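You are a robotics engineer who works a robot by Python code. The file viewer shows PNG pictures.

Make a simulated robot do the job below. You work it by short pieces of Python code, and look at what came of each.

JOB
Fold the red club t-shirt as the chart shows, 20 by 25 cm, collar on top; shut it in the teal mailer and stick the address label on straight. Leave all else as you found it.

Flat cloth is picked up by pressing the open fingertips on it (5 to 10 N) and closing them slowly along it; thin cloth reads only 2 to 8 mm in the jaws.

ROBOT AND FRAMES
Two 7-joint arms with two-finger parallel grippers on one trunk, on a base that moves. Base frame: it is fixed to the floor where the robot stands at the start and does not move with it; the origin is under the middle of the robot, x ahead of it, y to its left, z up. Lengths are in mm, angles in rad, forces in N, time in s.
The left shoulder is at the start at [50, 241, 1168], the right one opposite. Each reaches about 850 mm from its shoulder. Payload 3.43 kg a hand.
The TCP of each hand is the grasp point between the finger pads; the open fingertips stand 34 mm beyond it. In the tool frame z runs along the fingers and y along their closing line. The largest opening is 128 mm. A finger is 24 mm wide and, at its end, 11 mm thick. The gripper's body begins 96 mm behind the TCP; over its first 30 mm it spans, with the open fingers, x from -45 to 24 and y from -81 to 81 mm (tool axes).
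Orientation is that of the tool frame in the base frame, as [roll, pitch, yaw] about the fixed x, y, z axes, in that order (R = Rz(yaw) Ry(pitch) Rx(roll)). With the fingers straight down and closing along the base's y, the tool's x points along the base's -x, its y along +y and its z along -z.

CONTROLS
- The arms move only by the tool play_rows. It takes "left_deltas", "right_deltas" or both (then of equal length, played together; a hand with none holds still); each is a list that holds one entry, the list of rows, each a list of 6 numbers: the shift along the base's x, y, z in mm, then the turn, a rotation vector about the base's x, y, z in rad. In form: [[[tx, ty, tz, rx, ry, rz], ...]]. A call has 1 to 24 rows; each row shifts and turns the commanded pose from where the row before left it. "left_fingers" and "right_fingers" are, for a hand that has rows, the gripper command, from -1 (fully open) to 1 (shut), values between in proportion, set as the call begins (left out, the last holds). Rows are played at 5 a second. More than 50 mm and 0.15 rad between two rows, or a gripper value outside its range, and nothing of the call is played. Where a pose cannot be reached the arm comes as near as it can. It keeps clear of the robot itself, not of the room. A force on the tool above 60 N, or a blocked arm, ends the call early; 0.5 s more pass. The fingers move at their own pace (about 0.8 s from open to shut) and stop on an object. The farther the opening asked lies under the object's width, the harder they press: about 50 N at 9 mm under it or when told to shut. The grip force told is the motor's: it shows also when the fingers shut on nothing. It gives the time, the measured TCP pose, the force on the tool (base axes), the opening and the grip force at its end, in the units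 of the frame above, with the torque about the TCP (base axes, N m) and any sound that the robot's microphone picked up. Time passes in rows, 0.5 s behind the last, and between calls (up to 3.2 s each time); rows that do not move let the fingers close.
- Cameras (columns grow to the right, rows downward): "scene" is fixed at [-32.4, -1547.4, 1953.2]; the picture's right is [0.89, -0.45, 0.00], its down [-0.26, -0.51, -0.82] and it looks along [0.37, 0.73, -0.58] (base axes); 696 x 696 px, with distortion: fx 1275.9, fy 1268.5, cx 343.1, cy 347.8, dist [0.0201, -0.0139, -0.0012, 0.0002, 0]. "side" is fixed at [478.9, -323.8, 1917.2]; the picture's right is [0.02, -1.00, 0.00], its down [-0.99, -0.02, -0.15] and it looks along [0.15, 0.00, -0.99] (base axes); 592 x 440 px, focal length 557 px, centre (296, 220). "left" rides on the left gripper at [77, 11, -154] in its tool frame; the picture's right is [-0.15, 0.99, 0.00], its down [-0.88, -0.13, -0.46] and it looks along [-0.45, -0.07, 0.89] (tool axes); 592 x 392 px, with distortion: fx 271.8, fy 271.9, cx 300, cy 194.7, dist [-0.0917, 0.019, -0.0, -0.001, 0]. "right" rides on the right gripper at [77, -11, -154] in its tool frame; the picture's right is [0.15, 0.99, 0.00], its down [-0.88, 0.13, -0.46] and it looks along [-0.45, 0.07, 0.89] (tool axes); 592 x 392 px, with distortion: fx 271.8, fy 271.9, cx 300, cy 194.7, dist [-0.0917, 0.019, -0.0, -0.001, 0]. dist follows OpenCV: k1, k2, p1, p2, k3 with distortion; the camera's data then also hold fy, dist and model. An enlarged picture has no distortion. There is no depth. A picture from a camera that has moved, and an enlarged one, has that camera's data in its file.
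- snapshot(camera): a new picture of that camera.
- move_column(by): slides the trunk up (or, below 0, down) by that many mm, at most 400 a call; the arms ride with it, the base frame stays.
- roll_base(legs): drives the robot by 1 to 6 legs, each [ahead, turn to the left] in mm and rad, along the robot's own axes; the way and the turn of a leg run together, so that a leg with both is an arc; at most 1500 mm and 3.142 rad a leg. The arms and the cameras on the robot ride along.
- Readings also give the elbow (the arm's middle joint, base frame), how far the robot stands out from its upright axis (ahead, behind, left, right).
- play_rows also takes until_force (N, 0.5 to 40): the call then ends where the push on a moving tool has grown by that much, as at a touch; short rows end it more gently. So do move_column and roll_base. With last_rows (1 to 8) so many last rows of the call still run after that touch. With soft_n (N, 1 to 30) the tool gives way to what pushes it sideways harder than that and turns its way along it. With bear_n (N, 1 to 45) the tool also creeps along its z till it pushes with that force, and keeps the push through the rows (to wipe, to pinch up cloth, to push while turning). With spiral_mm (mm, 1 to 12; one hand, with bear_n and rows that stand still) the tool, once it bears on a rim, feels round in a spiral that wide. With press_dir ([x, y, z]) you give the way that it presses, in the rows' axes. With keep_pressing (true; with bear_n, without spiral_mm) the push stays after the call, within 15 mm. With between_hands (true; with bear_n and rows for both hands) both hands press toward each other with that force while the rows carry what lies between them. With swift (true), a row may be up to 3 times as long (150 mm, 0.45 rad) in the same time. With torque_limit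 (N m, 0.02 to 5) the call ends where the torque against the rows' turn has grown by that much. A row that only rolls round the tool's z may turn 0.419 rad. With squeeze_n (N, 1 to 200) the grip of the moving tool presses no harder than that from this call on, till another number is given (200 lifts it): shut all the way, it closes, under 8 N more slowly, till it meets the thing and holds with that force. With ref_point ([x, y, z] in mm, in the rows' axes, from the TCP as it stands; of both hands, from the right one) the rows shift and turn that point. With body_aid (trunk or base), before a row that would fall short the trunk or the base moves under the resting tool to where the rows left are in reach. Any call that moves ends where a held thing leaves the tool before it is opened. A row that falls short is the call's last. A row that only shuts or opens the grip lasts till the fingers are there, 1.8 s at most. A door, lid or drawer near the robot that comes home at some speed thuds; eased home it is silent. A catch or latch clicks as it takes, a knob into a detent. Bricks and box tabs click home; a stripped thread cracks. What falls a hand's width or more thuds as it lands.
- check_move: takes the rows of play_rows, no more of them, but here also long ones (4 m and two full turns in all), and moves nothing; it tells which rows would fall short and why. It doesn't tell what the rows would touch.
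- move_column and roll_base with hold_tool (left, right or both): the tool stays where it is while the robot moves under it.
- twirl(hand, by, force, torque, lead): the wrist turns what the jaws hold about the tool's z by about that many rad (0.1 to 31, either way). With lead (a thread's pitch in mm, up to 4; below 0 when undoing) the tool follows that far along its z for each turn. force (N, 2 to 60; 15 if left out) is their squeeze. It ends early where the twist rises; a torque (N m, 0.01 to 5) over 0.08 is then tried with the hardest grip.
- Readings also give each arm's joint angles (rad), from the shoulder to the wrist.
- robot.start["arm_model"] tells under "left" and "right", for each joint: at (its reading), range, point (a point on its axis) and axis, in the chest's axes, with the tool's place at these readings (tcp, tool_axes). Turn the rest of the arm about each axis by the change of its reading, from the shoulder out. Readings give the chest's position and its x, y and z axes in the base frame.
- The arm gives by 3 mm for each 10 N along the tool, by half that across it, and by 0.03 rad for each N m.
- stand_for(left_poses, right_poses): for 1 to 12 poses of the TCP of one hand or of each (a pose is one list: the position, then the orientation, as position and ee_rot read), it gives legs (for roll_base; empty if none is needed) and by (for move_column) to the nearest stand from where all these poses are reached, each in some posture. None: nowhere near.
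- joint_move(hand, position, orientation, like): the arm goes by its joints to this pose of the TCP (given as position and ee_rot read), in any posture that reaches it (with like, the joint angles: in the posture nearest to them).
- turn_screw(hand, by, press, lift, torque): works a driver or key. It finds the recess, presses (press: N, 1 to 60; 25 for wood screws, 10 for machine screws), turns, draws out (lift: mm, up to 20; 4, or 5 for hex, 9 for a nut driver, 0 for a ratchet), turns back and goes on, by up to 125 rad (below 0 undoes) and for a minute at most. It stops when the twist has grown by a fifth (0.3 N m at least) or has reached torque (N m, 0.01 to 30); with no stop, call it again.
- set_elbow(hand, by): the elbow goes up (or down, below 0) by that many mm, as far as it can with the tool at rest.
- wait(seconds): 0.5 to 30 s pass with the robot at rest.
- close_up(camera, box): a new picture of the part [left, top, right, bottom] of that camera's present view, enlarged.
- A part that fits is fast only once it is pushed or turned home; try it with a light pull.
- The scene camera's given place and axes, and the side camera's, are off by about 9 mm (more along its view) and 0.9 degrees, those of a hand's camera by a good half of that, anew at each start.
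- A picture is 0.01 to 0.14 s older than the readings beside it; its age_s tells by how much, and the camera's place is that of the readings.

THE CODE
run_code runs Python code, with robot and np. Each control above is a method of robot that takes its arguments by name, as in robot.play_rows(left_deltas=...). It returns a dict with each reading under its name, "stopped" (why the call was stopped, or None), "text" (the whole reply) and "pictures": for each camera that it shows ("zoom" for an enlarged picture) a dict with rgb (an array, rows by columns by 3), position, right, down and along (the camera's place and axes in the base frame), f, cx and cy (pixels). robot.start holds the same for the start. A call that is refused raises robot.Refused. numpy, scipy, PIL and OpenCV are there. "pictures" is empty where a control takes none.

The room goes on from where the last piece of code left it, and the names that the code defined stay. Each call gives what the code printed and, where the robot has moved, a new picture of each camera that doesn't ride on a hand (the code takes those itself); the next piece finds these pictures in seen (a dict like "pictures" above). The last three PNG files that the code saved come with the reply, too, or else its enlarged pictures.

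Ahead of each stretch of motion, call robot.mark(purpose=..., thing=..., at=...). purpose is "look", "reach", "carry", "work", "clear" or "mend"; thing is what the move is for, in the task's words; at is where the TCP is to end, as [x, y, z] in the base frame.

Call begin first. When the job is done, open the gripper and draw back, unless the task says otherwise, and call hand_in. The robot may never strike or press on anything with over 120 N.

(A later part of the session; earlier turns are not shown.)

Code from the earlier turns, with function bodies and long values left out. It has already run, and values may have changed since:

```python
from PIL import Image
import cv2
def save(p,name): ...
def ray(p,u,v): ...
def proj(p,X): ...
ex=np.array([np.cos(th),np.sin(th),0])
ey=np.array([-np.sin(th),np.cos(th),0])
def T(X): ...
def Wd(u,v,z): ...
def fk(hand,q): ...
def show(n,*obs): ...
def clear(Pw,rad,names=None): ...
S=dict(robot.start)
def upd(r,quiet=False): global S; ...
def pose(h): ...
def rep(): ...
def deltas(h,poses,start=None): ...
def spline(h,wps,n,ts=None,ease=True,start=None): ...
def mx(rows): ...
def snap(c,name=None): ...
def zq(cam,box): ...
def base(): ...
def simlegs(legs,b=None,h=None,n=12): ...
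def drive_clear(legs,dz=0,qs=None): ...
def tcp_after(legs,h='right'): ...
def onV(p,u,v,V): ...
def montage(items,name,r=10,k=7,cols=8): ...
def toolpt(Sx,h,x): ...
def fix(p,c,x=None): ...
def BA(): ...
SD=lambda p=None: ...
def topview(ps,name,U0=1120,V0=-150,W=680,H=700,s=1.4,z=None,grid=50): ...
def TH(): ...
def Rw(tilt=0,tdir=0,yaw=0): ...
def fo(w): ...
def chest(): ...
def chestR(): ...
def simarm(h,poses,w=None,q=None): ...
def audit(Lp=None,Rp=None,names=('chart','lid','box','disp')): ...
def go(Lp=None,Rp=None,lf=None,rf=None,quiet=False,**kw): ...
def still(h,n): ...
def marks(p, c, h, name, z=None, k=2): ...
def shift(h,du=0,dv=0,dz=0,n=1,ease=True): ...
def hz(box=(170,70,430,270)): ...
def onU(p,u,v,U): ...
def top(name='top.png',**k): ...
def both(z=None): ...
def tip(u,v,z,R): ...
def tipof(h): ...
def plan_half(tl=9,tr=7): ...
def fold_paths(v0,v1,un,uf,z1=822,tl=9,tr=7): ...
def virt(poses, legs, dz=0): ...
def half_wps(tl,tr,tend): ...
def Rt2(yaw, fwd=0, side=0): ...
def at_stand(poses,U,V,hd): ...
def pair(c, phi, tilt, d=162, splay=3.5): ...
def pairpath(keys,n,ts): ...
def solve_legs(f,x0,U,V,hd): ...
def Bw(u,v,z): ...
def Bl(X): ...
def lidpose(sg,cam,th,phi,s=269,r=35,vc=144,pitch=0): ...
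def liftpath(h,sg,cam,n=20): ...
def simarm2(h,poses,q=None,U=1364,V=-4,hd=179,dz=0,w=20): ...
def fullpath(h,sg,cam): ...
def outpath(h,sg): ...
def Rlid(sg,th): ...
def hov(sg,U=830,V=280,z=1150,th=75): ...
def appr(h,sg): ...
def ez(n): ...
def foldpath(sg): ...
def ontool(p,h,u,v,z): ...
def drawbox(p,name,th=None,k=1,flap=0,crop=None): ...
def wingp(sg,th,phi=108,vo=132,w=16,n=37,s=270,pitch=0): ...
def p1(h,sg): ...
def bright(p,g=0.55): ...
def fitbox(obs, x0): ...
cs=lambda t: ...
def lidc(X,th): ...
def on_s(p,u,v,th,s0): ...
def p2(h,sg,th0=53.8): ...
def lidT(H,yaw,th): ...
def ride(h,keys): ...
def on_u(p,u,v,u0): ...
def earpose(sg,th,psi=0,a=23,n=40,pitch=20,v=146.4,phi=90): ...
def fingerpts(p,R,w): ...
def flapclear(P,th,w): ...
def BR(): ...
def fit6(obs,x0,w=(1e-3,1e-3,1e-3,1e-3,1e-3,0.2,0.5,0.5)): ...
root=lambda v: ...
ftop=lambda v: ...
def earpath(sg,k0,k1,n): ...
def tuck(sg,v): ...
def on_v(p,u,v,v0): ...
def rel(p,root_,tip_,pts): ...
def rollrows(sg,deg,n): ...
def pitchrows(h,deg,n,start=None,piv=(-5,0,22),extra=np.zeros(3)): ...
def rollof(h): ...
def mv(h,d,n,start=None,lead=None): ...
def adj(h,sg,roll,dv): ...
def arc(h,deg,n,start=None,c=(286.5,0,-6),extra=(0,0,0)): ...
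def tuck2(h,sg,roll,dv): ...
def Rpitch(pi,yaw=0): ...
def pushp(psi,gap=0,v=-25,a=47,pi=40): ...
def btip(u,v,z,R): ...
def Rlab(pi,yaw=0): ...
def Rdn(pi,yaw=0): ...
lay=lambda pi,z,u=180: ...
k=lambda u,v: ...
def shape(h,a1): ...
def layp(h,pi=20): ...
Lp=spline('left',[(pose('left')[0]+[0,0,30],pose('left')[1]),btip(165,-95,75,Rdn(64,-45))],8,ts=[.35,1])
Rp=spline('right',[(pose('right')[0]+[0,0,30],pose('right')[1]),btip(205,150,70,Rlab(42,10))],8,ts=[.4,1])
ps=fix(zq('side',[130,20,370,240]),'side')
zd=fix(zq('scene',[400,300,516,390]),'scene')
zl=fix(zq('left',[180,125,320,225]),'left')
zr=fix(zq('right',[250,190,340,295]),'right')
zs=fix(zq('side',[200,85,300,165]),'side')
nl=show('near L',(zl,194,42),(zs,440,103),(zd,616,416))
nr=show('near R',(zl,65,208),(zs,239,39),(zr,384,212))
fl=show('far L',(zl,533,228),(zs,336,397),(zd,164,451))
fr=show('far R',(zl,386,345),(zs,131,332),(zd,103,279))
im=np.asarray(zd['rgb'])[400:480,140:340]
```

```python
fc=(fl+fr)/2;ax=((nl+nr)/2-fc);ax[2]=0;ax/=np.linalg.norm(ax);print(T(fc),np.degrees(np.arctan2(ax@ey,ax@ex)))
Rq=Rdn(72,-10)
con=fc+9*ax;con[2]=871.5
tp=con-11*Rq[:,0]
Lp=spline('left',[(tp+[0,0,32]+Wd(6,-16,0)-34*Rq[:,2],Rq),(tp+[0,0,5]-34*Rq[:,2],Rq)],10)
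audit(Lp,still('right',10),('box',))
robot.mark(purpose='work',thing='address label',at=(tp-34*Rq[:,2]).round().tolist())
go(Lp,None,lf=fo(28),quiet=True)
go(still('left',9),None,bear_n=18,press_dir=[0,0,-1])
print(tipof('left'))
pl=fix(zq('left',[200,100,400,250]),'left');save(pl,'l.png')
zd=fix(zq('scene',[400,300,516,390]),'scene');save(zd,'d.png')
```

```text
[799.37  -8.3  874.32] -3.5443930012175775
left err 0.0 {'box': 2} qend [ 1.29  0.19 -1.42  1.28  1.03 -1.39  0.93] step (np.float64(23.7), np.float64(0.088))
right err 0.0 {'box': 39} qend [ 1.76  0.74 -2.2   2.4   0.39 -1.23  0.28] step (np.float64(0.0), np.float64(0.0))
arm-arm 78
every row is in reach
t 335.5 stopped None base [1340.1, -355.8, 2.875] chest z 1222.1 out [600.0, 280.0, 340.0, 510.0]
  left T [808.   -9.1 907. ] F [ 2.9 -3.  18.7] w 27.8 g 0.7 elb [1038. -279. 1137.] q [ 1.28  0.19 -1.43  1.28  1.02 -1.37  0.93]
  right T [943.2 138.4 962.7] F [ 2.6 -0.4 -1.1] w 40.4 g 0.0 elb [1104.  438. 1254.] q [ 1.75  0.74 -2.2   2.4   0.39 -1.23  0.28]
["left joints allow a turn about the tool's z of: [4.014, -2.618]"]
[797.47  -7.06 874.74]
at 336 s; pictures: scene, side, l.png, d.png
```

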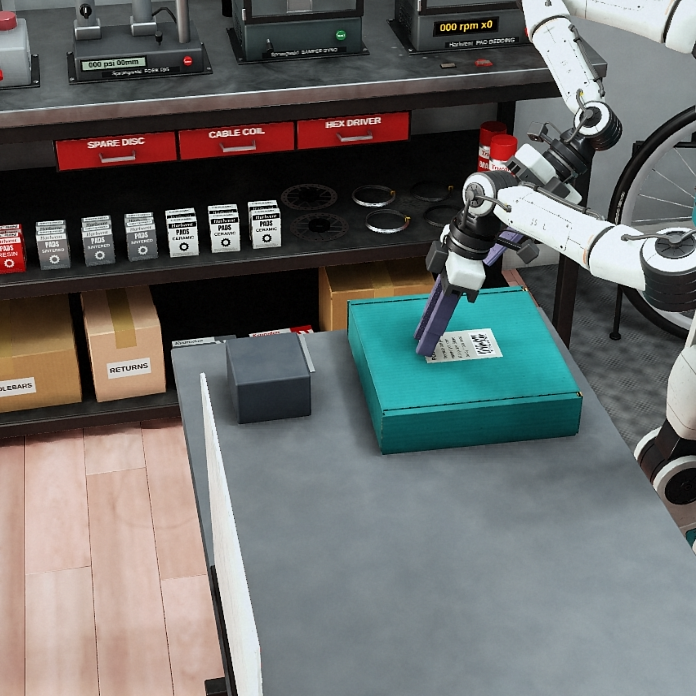

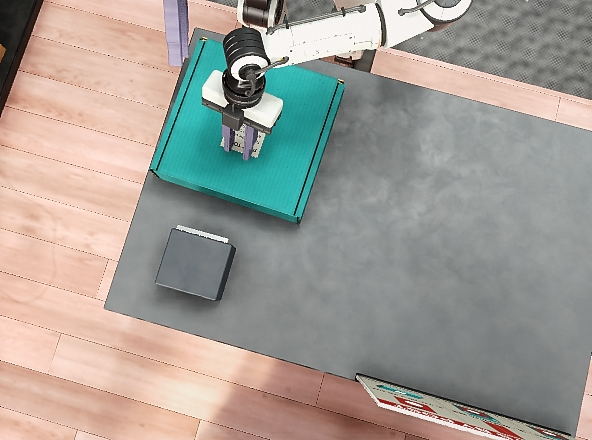

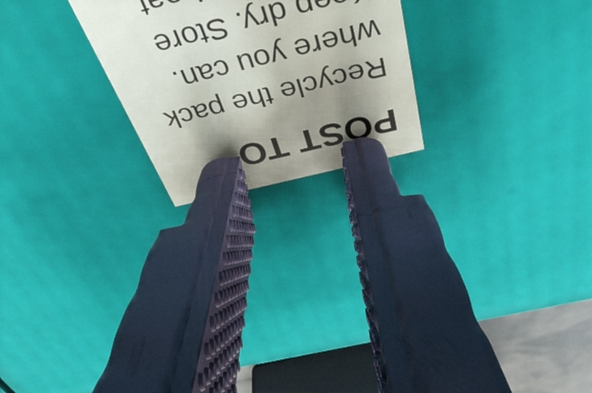

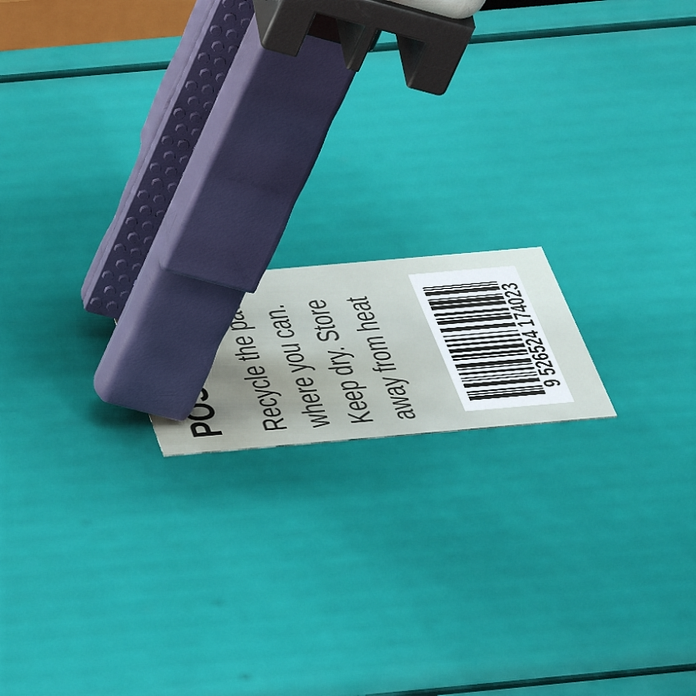

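```python
Lp=spline('left',[(pose('left')[0]+[0,0,34],pose('left')[1]),tip(800,-150,965,Rdn(70,-25))],9,ts=[.3,1])
robot.mark(purpose='clear',thing='address label',at=Lp[-1][0].round().tolist())
go(Lp,None,lf=fo(60))
zd=fix(zq('scene',[400,300,516,390]),'scene');save(zd,'d.png')
zs=fix(zq('side',[200,85,300,165]),'side');save(zs,'s.png')
zc=fix(zq('scene',[535,360,645,460]),'scene');Image.fromarray(bright(zc,.6)).save('sc2.png')
```

```text
t 338.3 stopped None base [1340.1, -355.8, 2.875] chest z 1222.4 out [610.0, 280.0, 480.0, 510.0]
  left T [ 810.5 -154.5  987.1] F [ 0.2 -0.1 -0.1] w 59.8 g 0.1 elb [1079. -412. 1170.] q [ 1.35  0.65 -1.29  1.59  1.23 -1.41  0.49]
  right T [941.9 138.6 962. ] F [ 2.9  0.1 -0.8] w 40.4 g 0.1 elb [1104.  438. 1255.] q [ 1.75  0.74 -2.2   2.4   0.39 -1.23  0.28]
["left joints allow a turn about the tool's z of: [3.491, -2.618]"]
at 338 s; pictures: scene, side, d.png, s.png, sc2.png
```

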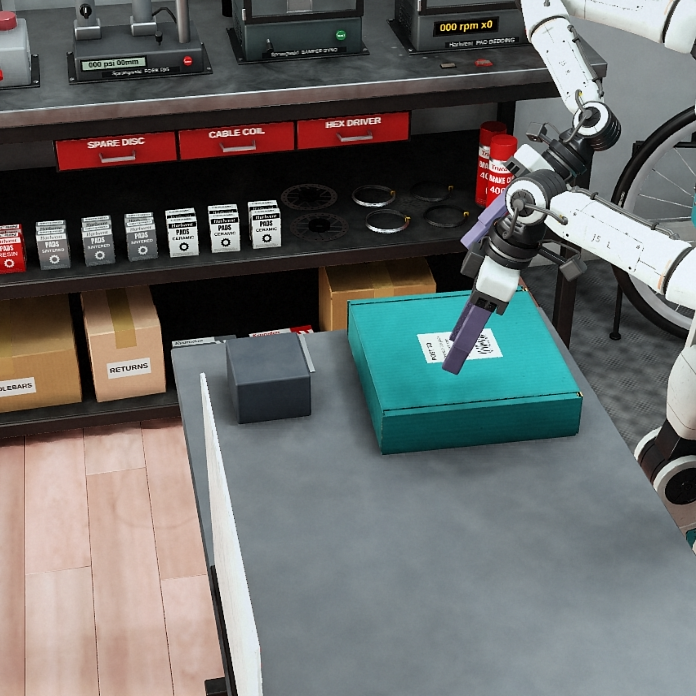

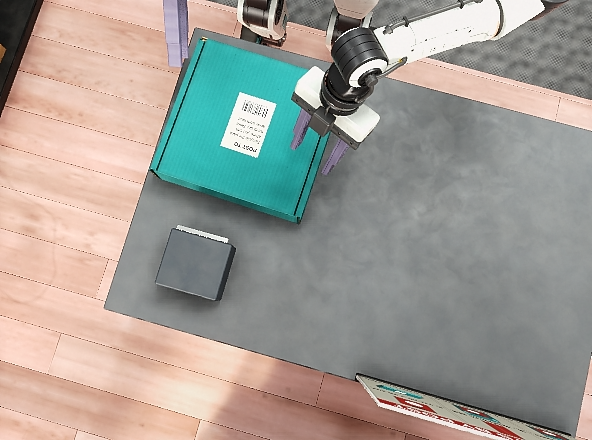

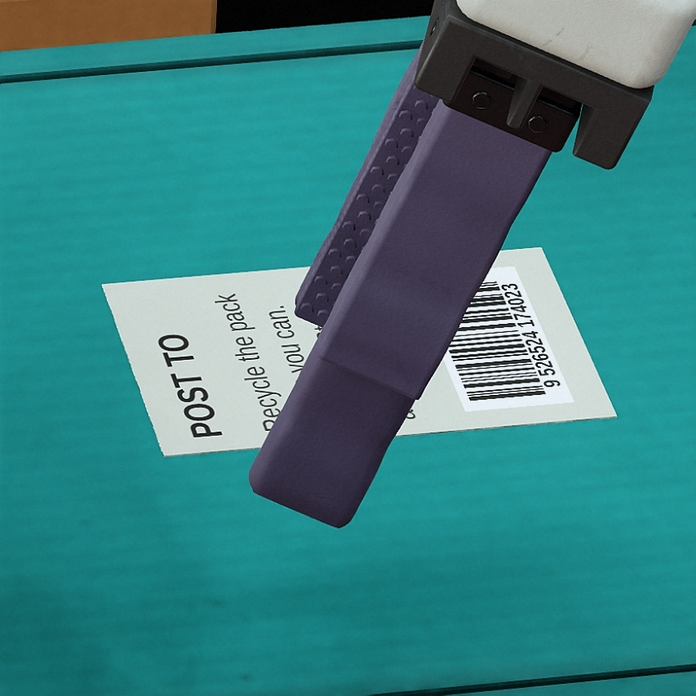

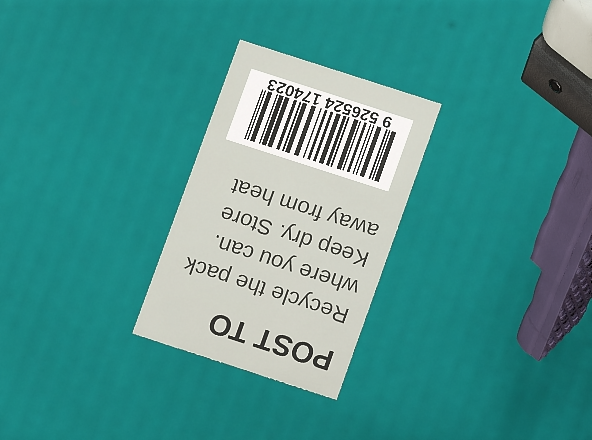

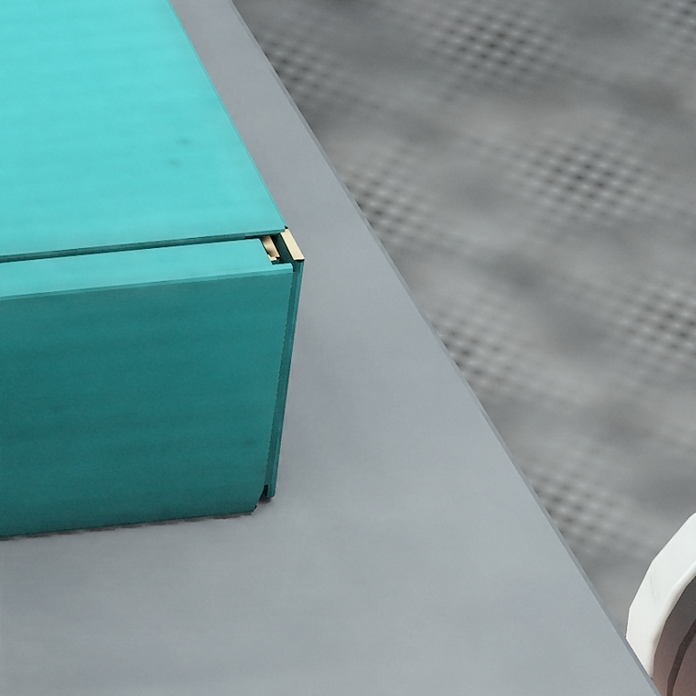

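```python
Rq=Rdn(68,-12)
def dab(d,dz): 
    con=fc+d*ax;con[2]=871.5
    return con-11*Rq[:,0]+[0,0,dz]-34*Rq[:,2],Rq
a=dab(57,30);Lp=spline('left',[(a[0]+Wd(-4,-22,0),Rq),dab(57,4)],9)
audit(Lp+[dab(98,0)],still('right',10),('box',))
robot.mark(purpose='work',thing='address label',at=dab(57,0)[0].round().tolist())
go(Lp,None,lf=fo(28),quiet=True)
go(still('left',7),None,bear_n=19,press_dir=[0,0,-1],quiet=True);print(tipof('left'),T(S['left_wrist_force']))
p,R=pose('left')
Lp=spline('left',[(p+[0,0,19]+5*ax,R),(p+[0,0,20]+34*ax,R),(p+[0,0,9]+41*ax,R)],6)
robot.mark(purpose='work',thing='address label',at=dab(98,0)[0].round().tolist())
go(Lp,None,quiet=True);print(tipof('left'),T(S['left_wrist_force']))
go(still('left',7),None,bear_n=19,press_dir=[0,0,-1]);print(tipof('left'))
zd=fix(zq('scene',[400,300,516,390]),'scene');save(zd,'d.png')
```

```text
left err 0.0 {'box': -2} qend [ 1.2   0.35 -1.45  1.77  0.87 -1.48  1.2 ] step (np.float64(41.2), np.float64(0.037))
right err 0.0 {'box': 38} qend [ 1.75  0.74 -2.2   2.4   0.39 -1.23  0.28] step (np.float64(0.0), np.float64(0.0))
arm-arm 56
every row is in reach
[845.95  -9.76 875.59] [ 2.2  -4.49 18.5 ]
[887.14 -12.73 875.53] [-0.19 -0.05  1.9 ]
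t 345.3 stopped None base [1340.1, -355.8, 2.875] chest z 1221.8 out [520.0, 280.0, 380.0, 510.0]
  left T [899.9 -15.5 906.8] F [ 2.7 -3.2 18.8] w 27.8 g 0.1 elb [1055. -327. 1116.] q [ 1.2   0.35 -1.46  1.77  0.86 -1.48  1.2 ]
  right T [943.2 138.3 962.6] F [ 2.   0.2 -0.6] w 40.4 g 0.0 elb [1105.  439. 1254.] q [ 1.76  0.74 -2.2   2.4   0.39 -1.23  0.28]
["left joints allow a turn about the tool's z of: [4.538, -2.618]"]
[887.18 -12.7  875.41]
at 345 s; pictures: scene, side, d.png
```

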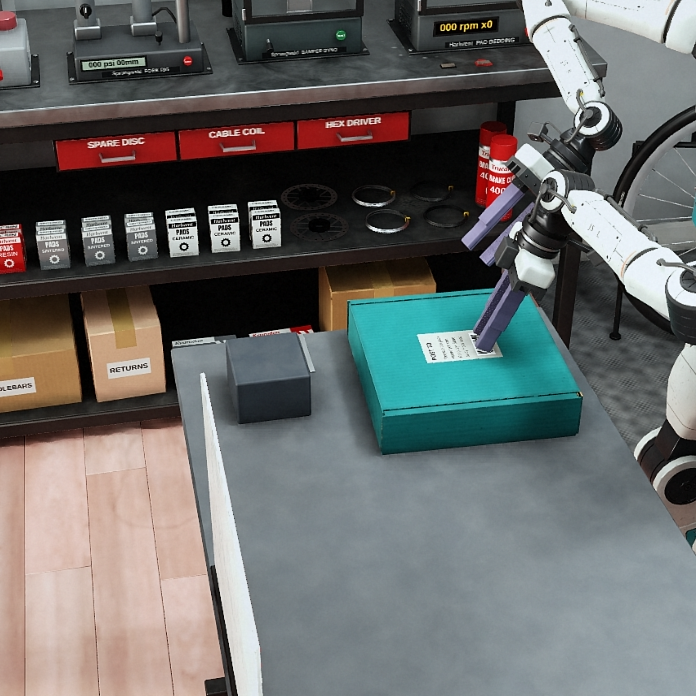

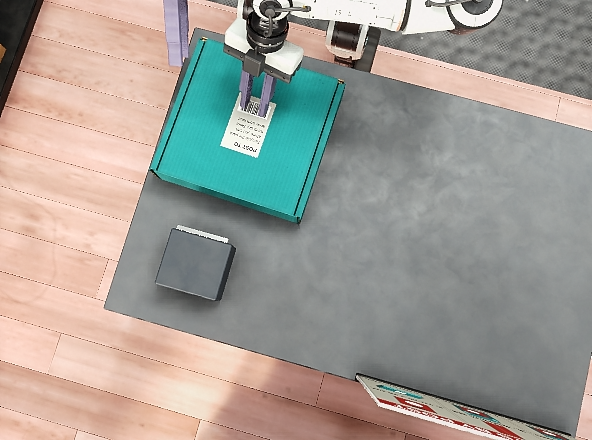

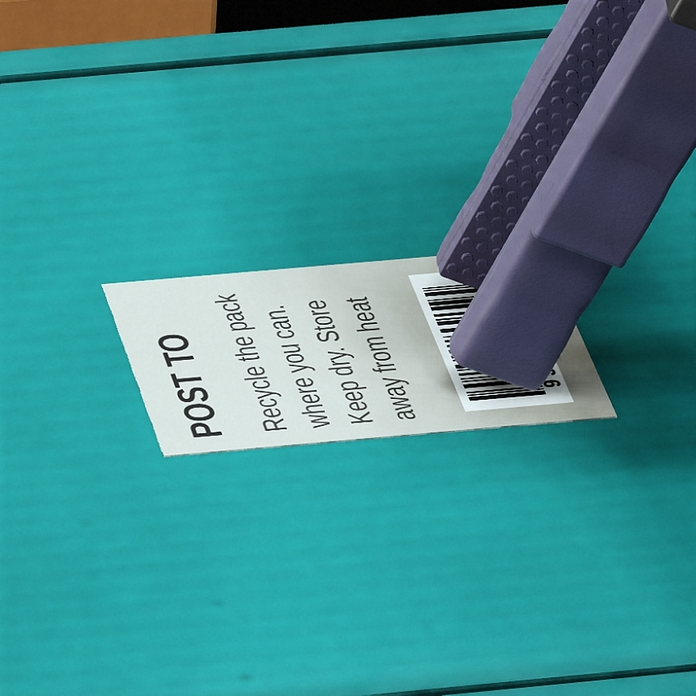

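```python
Lp=spline('left',[(pose('left')[0]+[0,0,50],pose('left')[1]),tip(900,-290,1010,Rdn(70,-20))],12,ts=[.25,1])
Rp=spline('right',[tip(880,280,1010,Rlab(55,12))],12)
audit(Lp,Rp,('box','chart'))
robot.mark(purpose='clear',thing='teal mailer',at=Lp[-1][0].round().tolist())
go(Lp[:3],Rp[:3],quiet=True) if False else None
import copy
ok=max(x[1] for h,P in (('left',Lp),('right',Rp)) for x in simarm(h,P))<1
print(ok)
if ok:
    go(Lp,Rp,lf=-1,rf=-1)
    ps=fix(zq('side',[130,20,370,320]),'side');a=topview([ps],'top.png',U0=1030,V0=190,W=400,H=540,s=1.8,z=872)
    zd=fix(zq('scene',[335,250,595,470]),'scene');save(zd,'d.png')
```

```text
left err 0.0 {'chart': 423, 'box': 9} qend [ 1.32  1.18 -1.13  2.01  1.41 -1.48  0.46] step (np.float64(47.5), np.float64(0.02))
right err 0.0 {'chart': 637, 'box': 42} qend [ 2.24  1.19 -2.31  2.17  1.25 -0.91 -0.71] step (np.float64(18.1), np.float64(0.023))
arm-arm 59
every row is in reach
True
t 348.2 stopped None base [1340.1, -355.8, 2.875] chest z 1221.9 out [570.0, 280.0, 590.0, 600.0]
  left T [ 910.4 -293.9 1031.5] F [1.1 0.4 0.7] w 127.9 g 0.0 elb [1200. -521. 1192.] q [ 1.28  1.18 -1.12  2.01  1.4  -1.47  0.46]
  right T [ 898.2  283.9 1037.4] F [ 1.7 -0.1 -0.5] w 127.9 g 0.2 elb [1236.  527. 1271.] q [ 2.08  1.23 -2.12  2.18  1.23 -0.98 -0.74]
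["left joints allow a turn about the tool's z of: [3.491, -2.443]", "right joints allow a turn about the tool's z of: [3.665, -2.269]"]
at 348 s; pictures: scene, side, top.png, d.png
```

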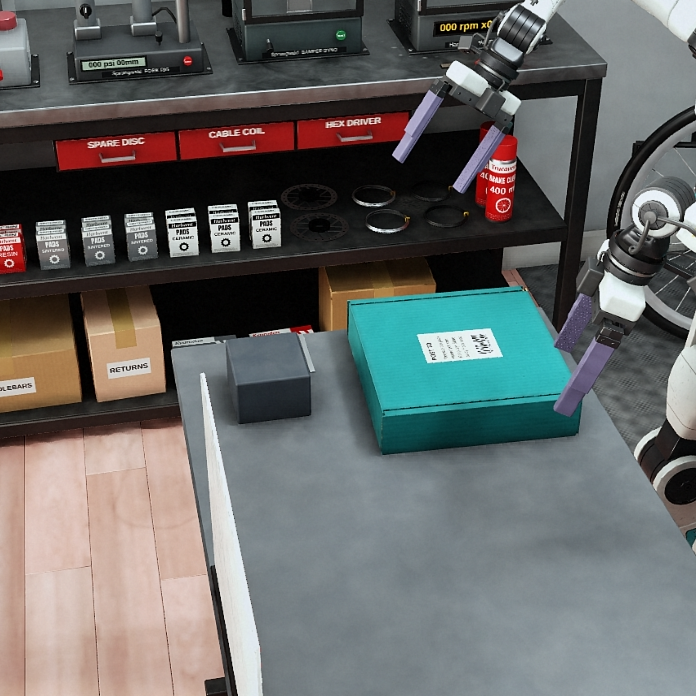

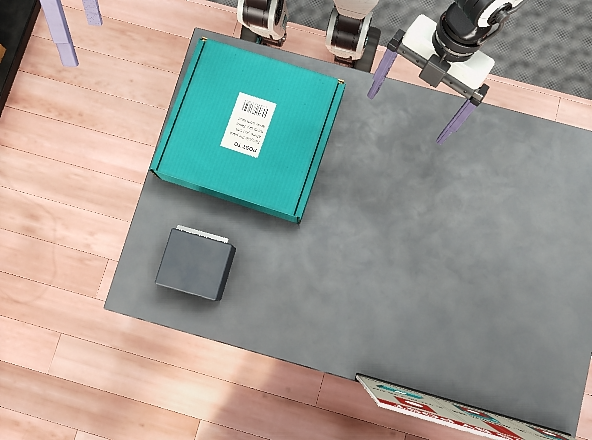

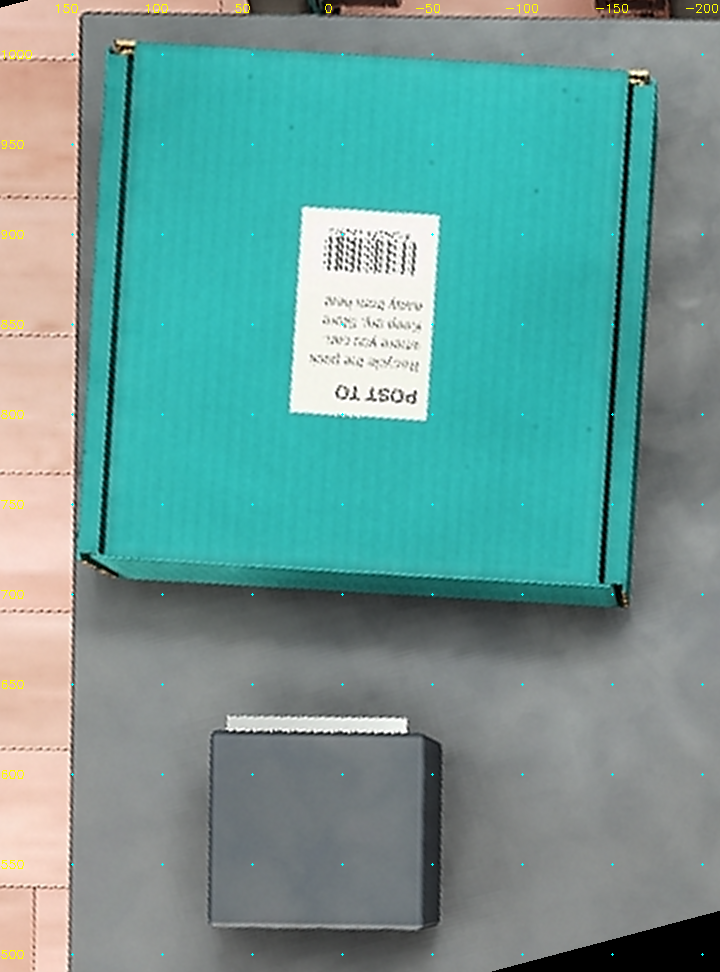

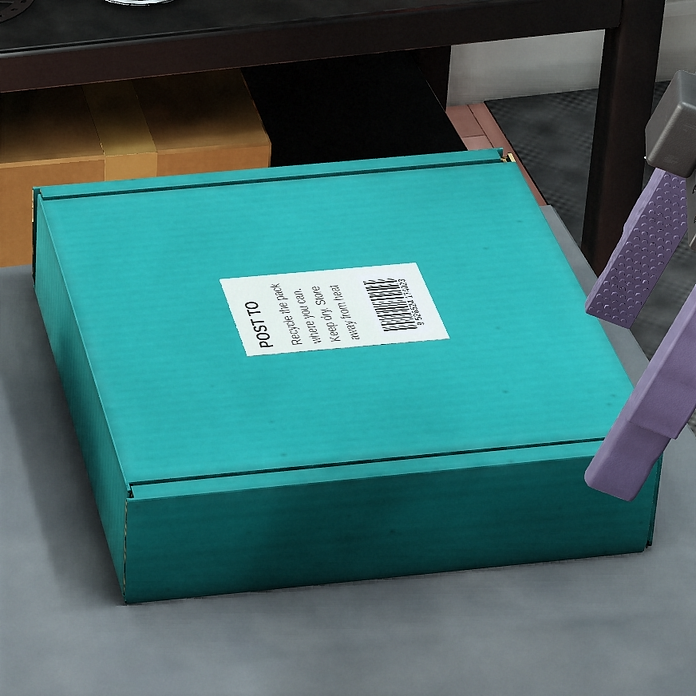

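```python
im=a.astype(int);m=((im.min(2)>170)&(np.arange(im.shape[0])[:,None]>180)&(np.arange(im.shape[0])[:,None]<450)&(np.arange(im.shape[1])[None]>260)&(np.arange(im.shape[1])[None]<470)).astype('uint8')
cn=max(cv2.findContours(m,cv2.RETR_EXTERNAL,cv2.CHAIN_APPROX_NONE)[0],key=cv2.contourArea);print('label',cv2.minAreaRect(cn))
for x0,x1 in ((90,140),(590,640)):
    ys=np.arange(100,530);xs=[x0+np.argmin(cv2.GaussianBlur(a,(0,0),1)[y,x0:x1].sum(1)) for y in ys];f=np.polyfit(ys,xs,1);print('gap line',np.degrees(np.arctan(-f[0])).round(2),np.polyval(f,314).round(1))
hr=snap('right');hl=snap('left')
Image.fromarray(np.hstack([hl['rgb'],hr['rgb']])).save('hands.png')
c=proj(fix(hr,'right'),Wd(1003,128,835));print(c)
b=[int(np.clip(c[0]-50,0,492)),int(np.clip(c[1]-45,0,302))];z=zq('right',[b[0],b[1],b[0]+100,b[1]+90]);Image.fromarray(bright(z,.7)).save('r.png')
```

```text
label ((364.02001953125, 313.53076171875), (137.7648468017578, 207.28192138671875), 3.7861123085021973)
gap line 3.37 115.0
gap line 3.37 616.9
[406.57 282.1 ]
at 348 s; pictures: hands.png, r.png
```

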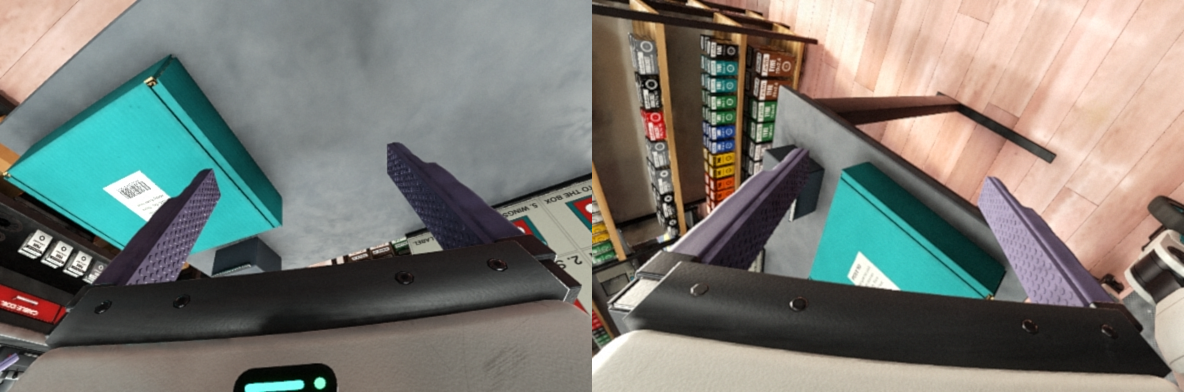

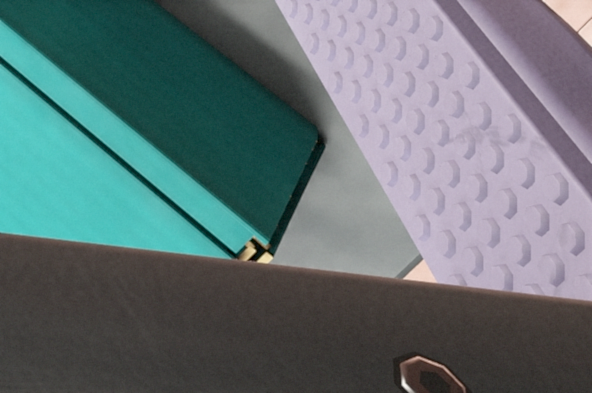

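Request:
hand_in()

```text
Handed in.
```

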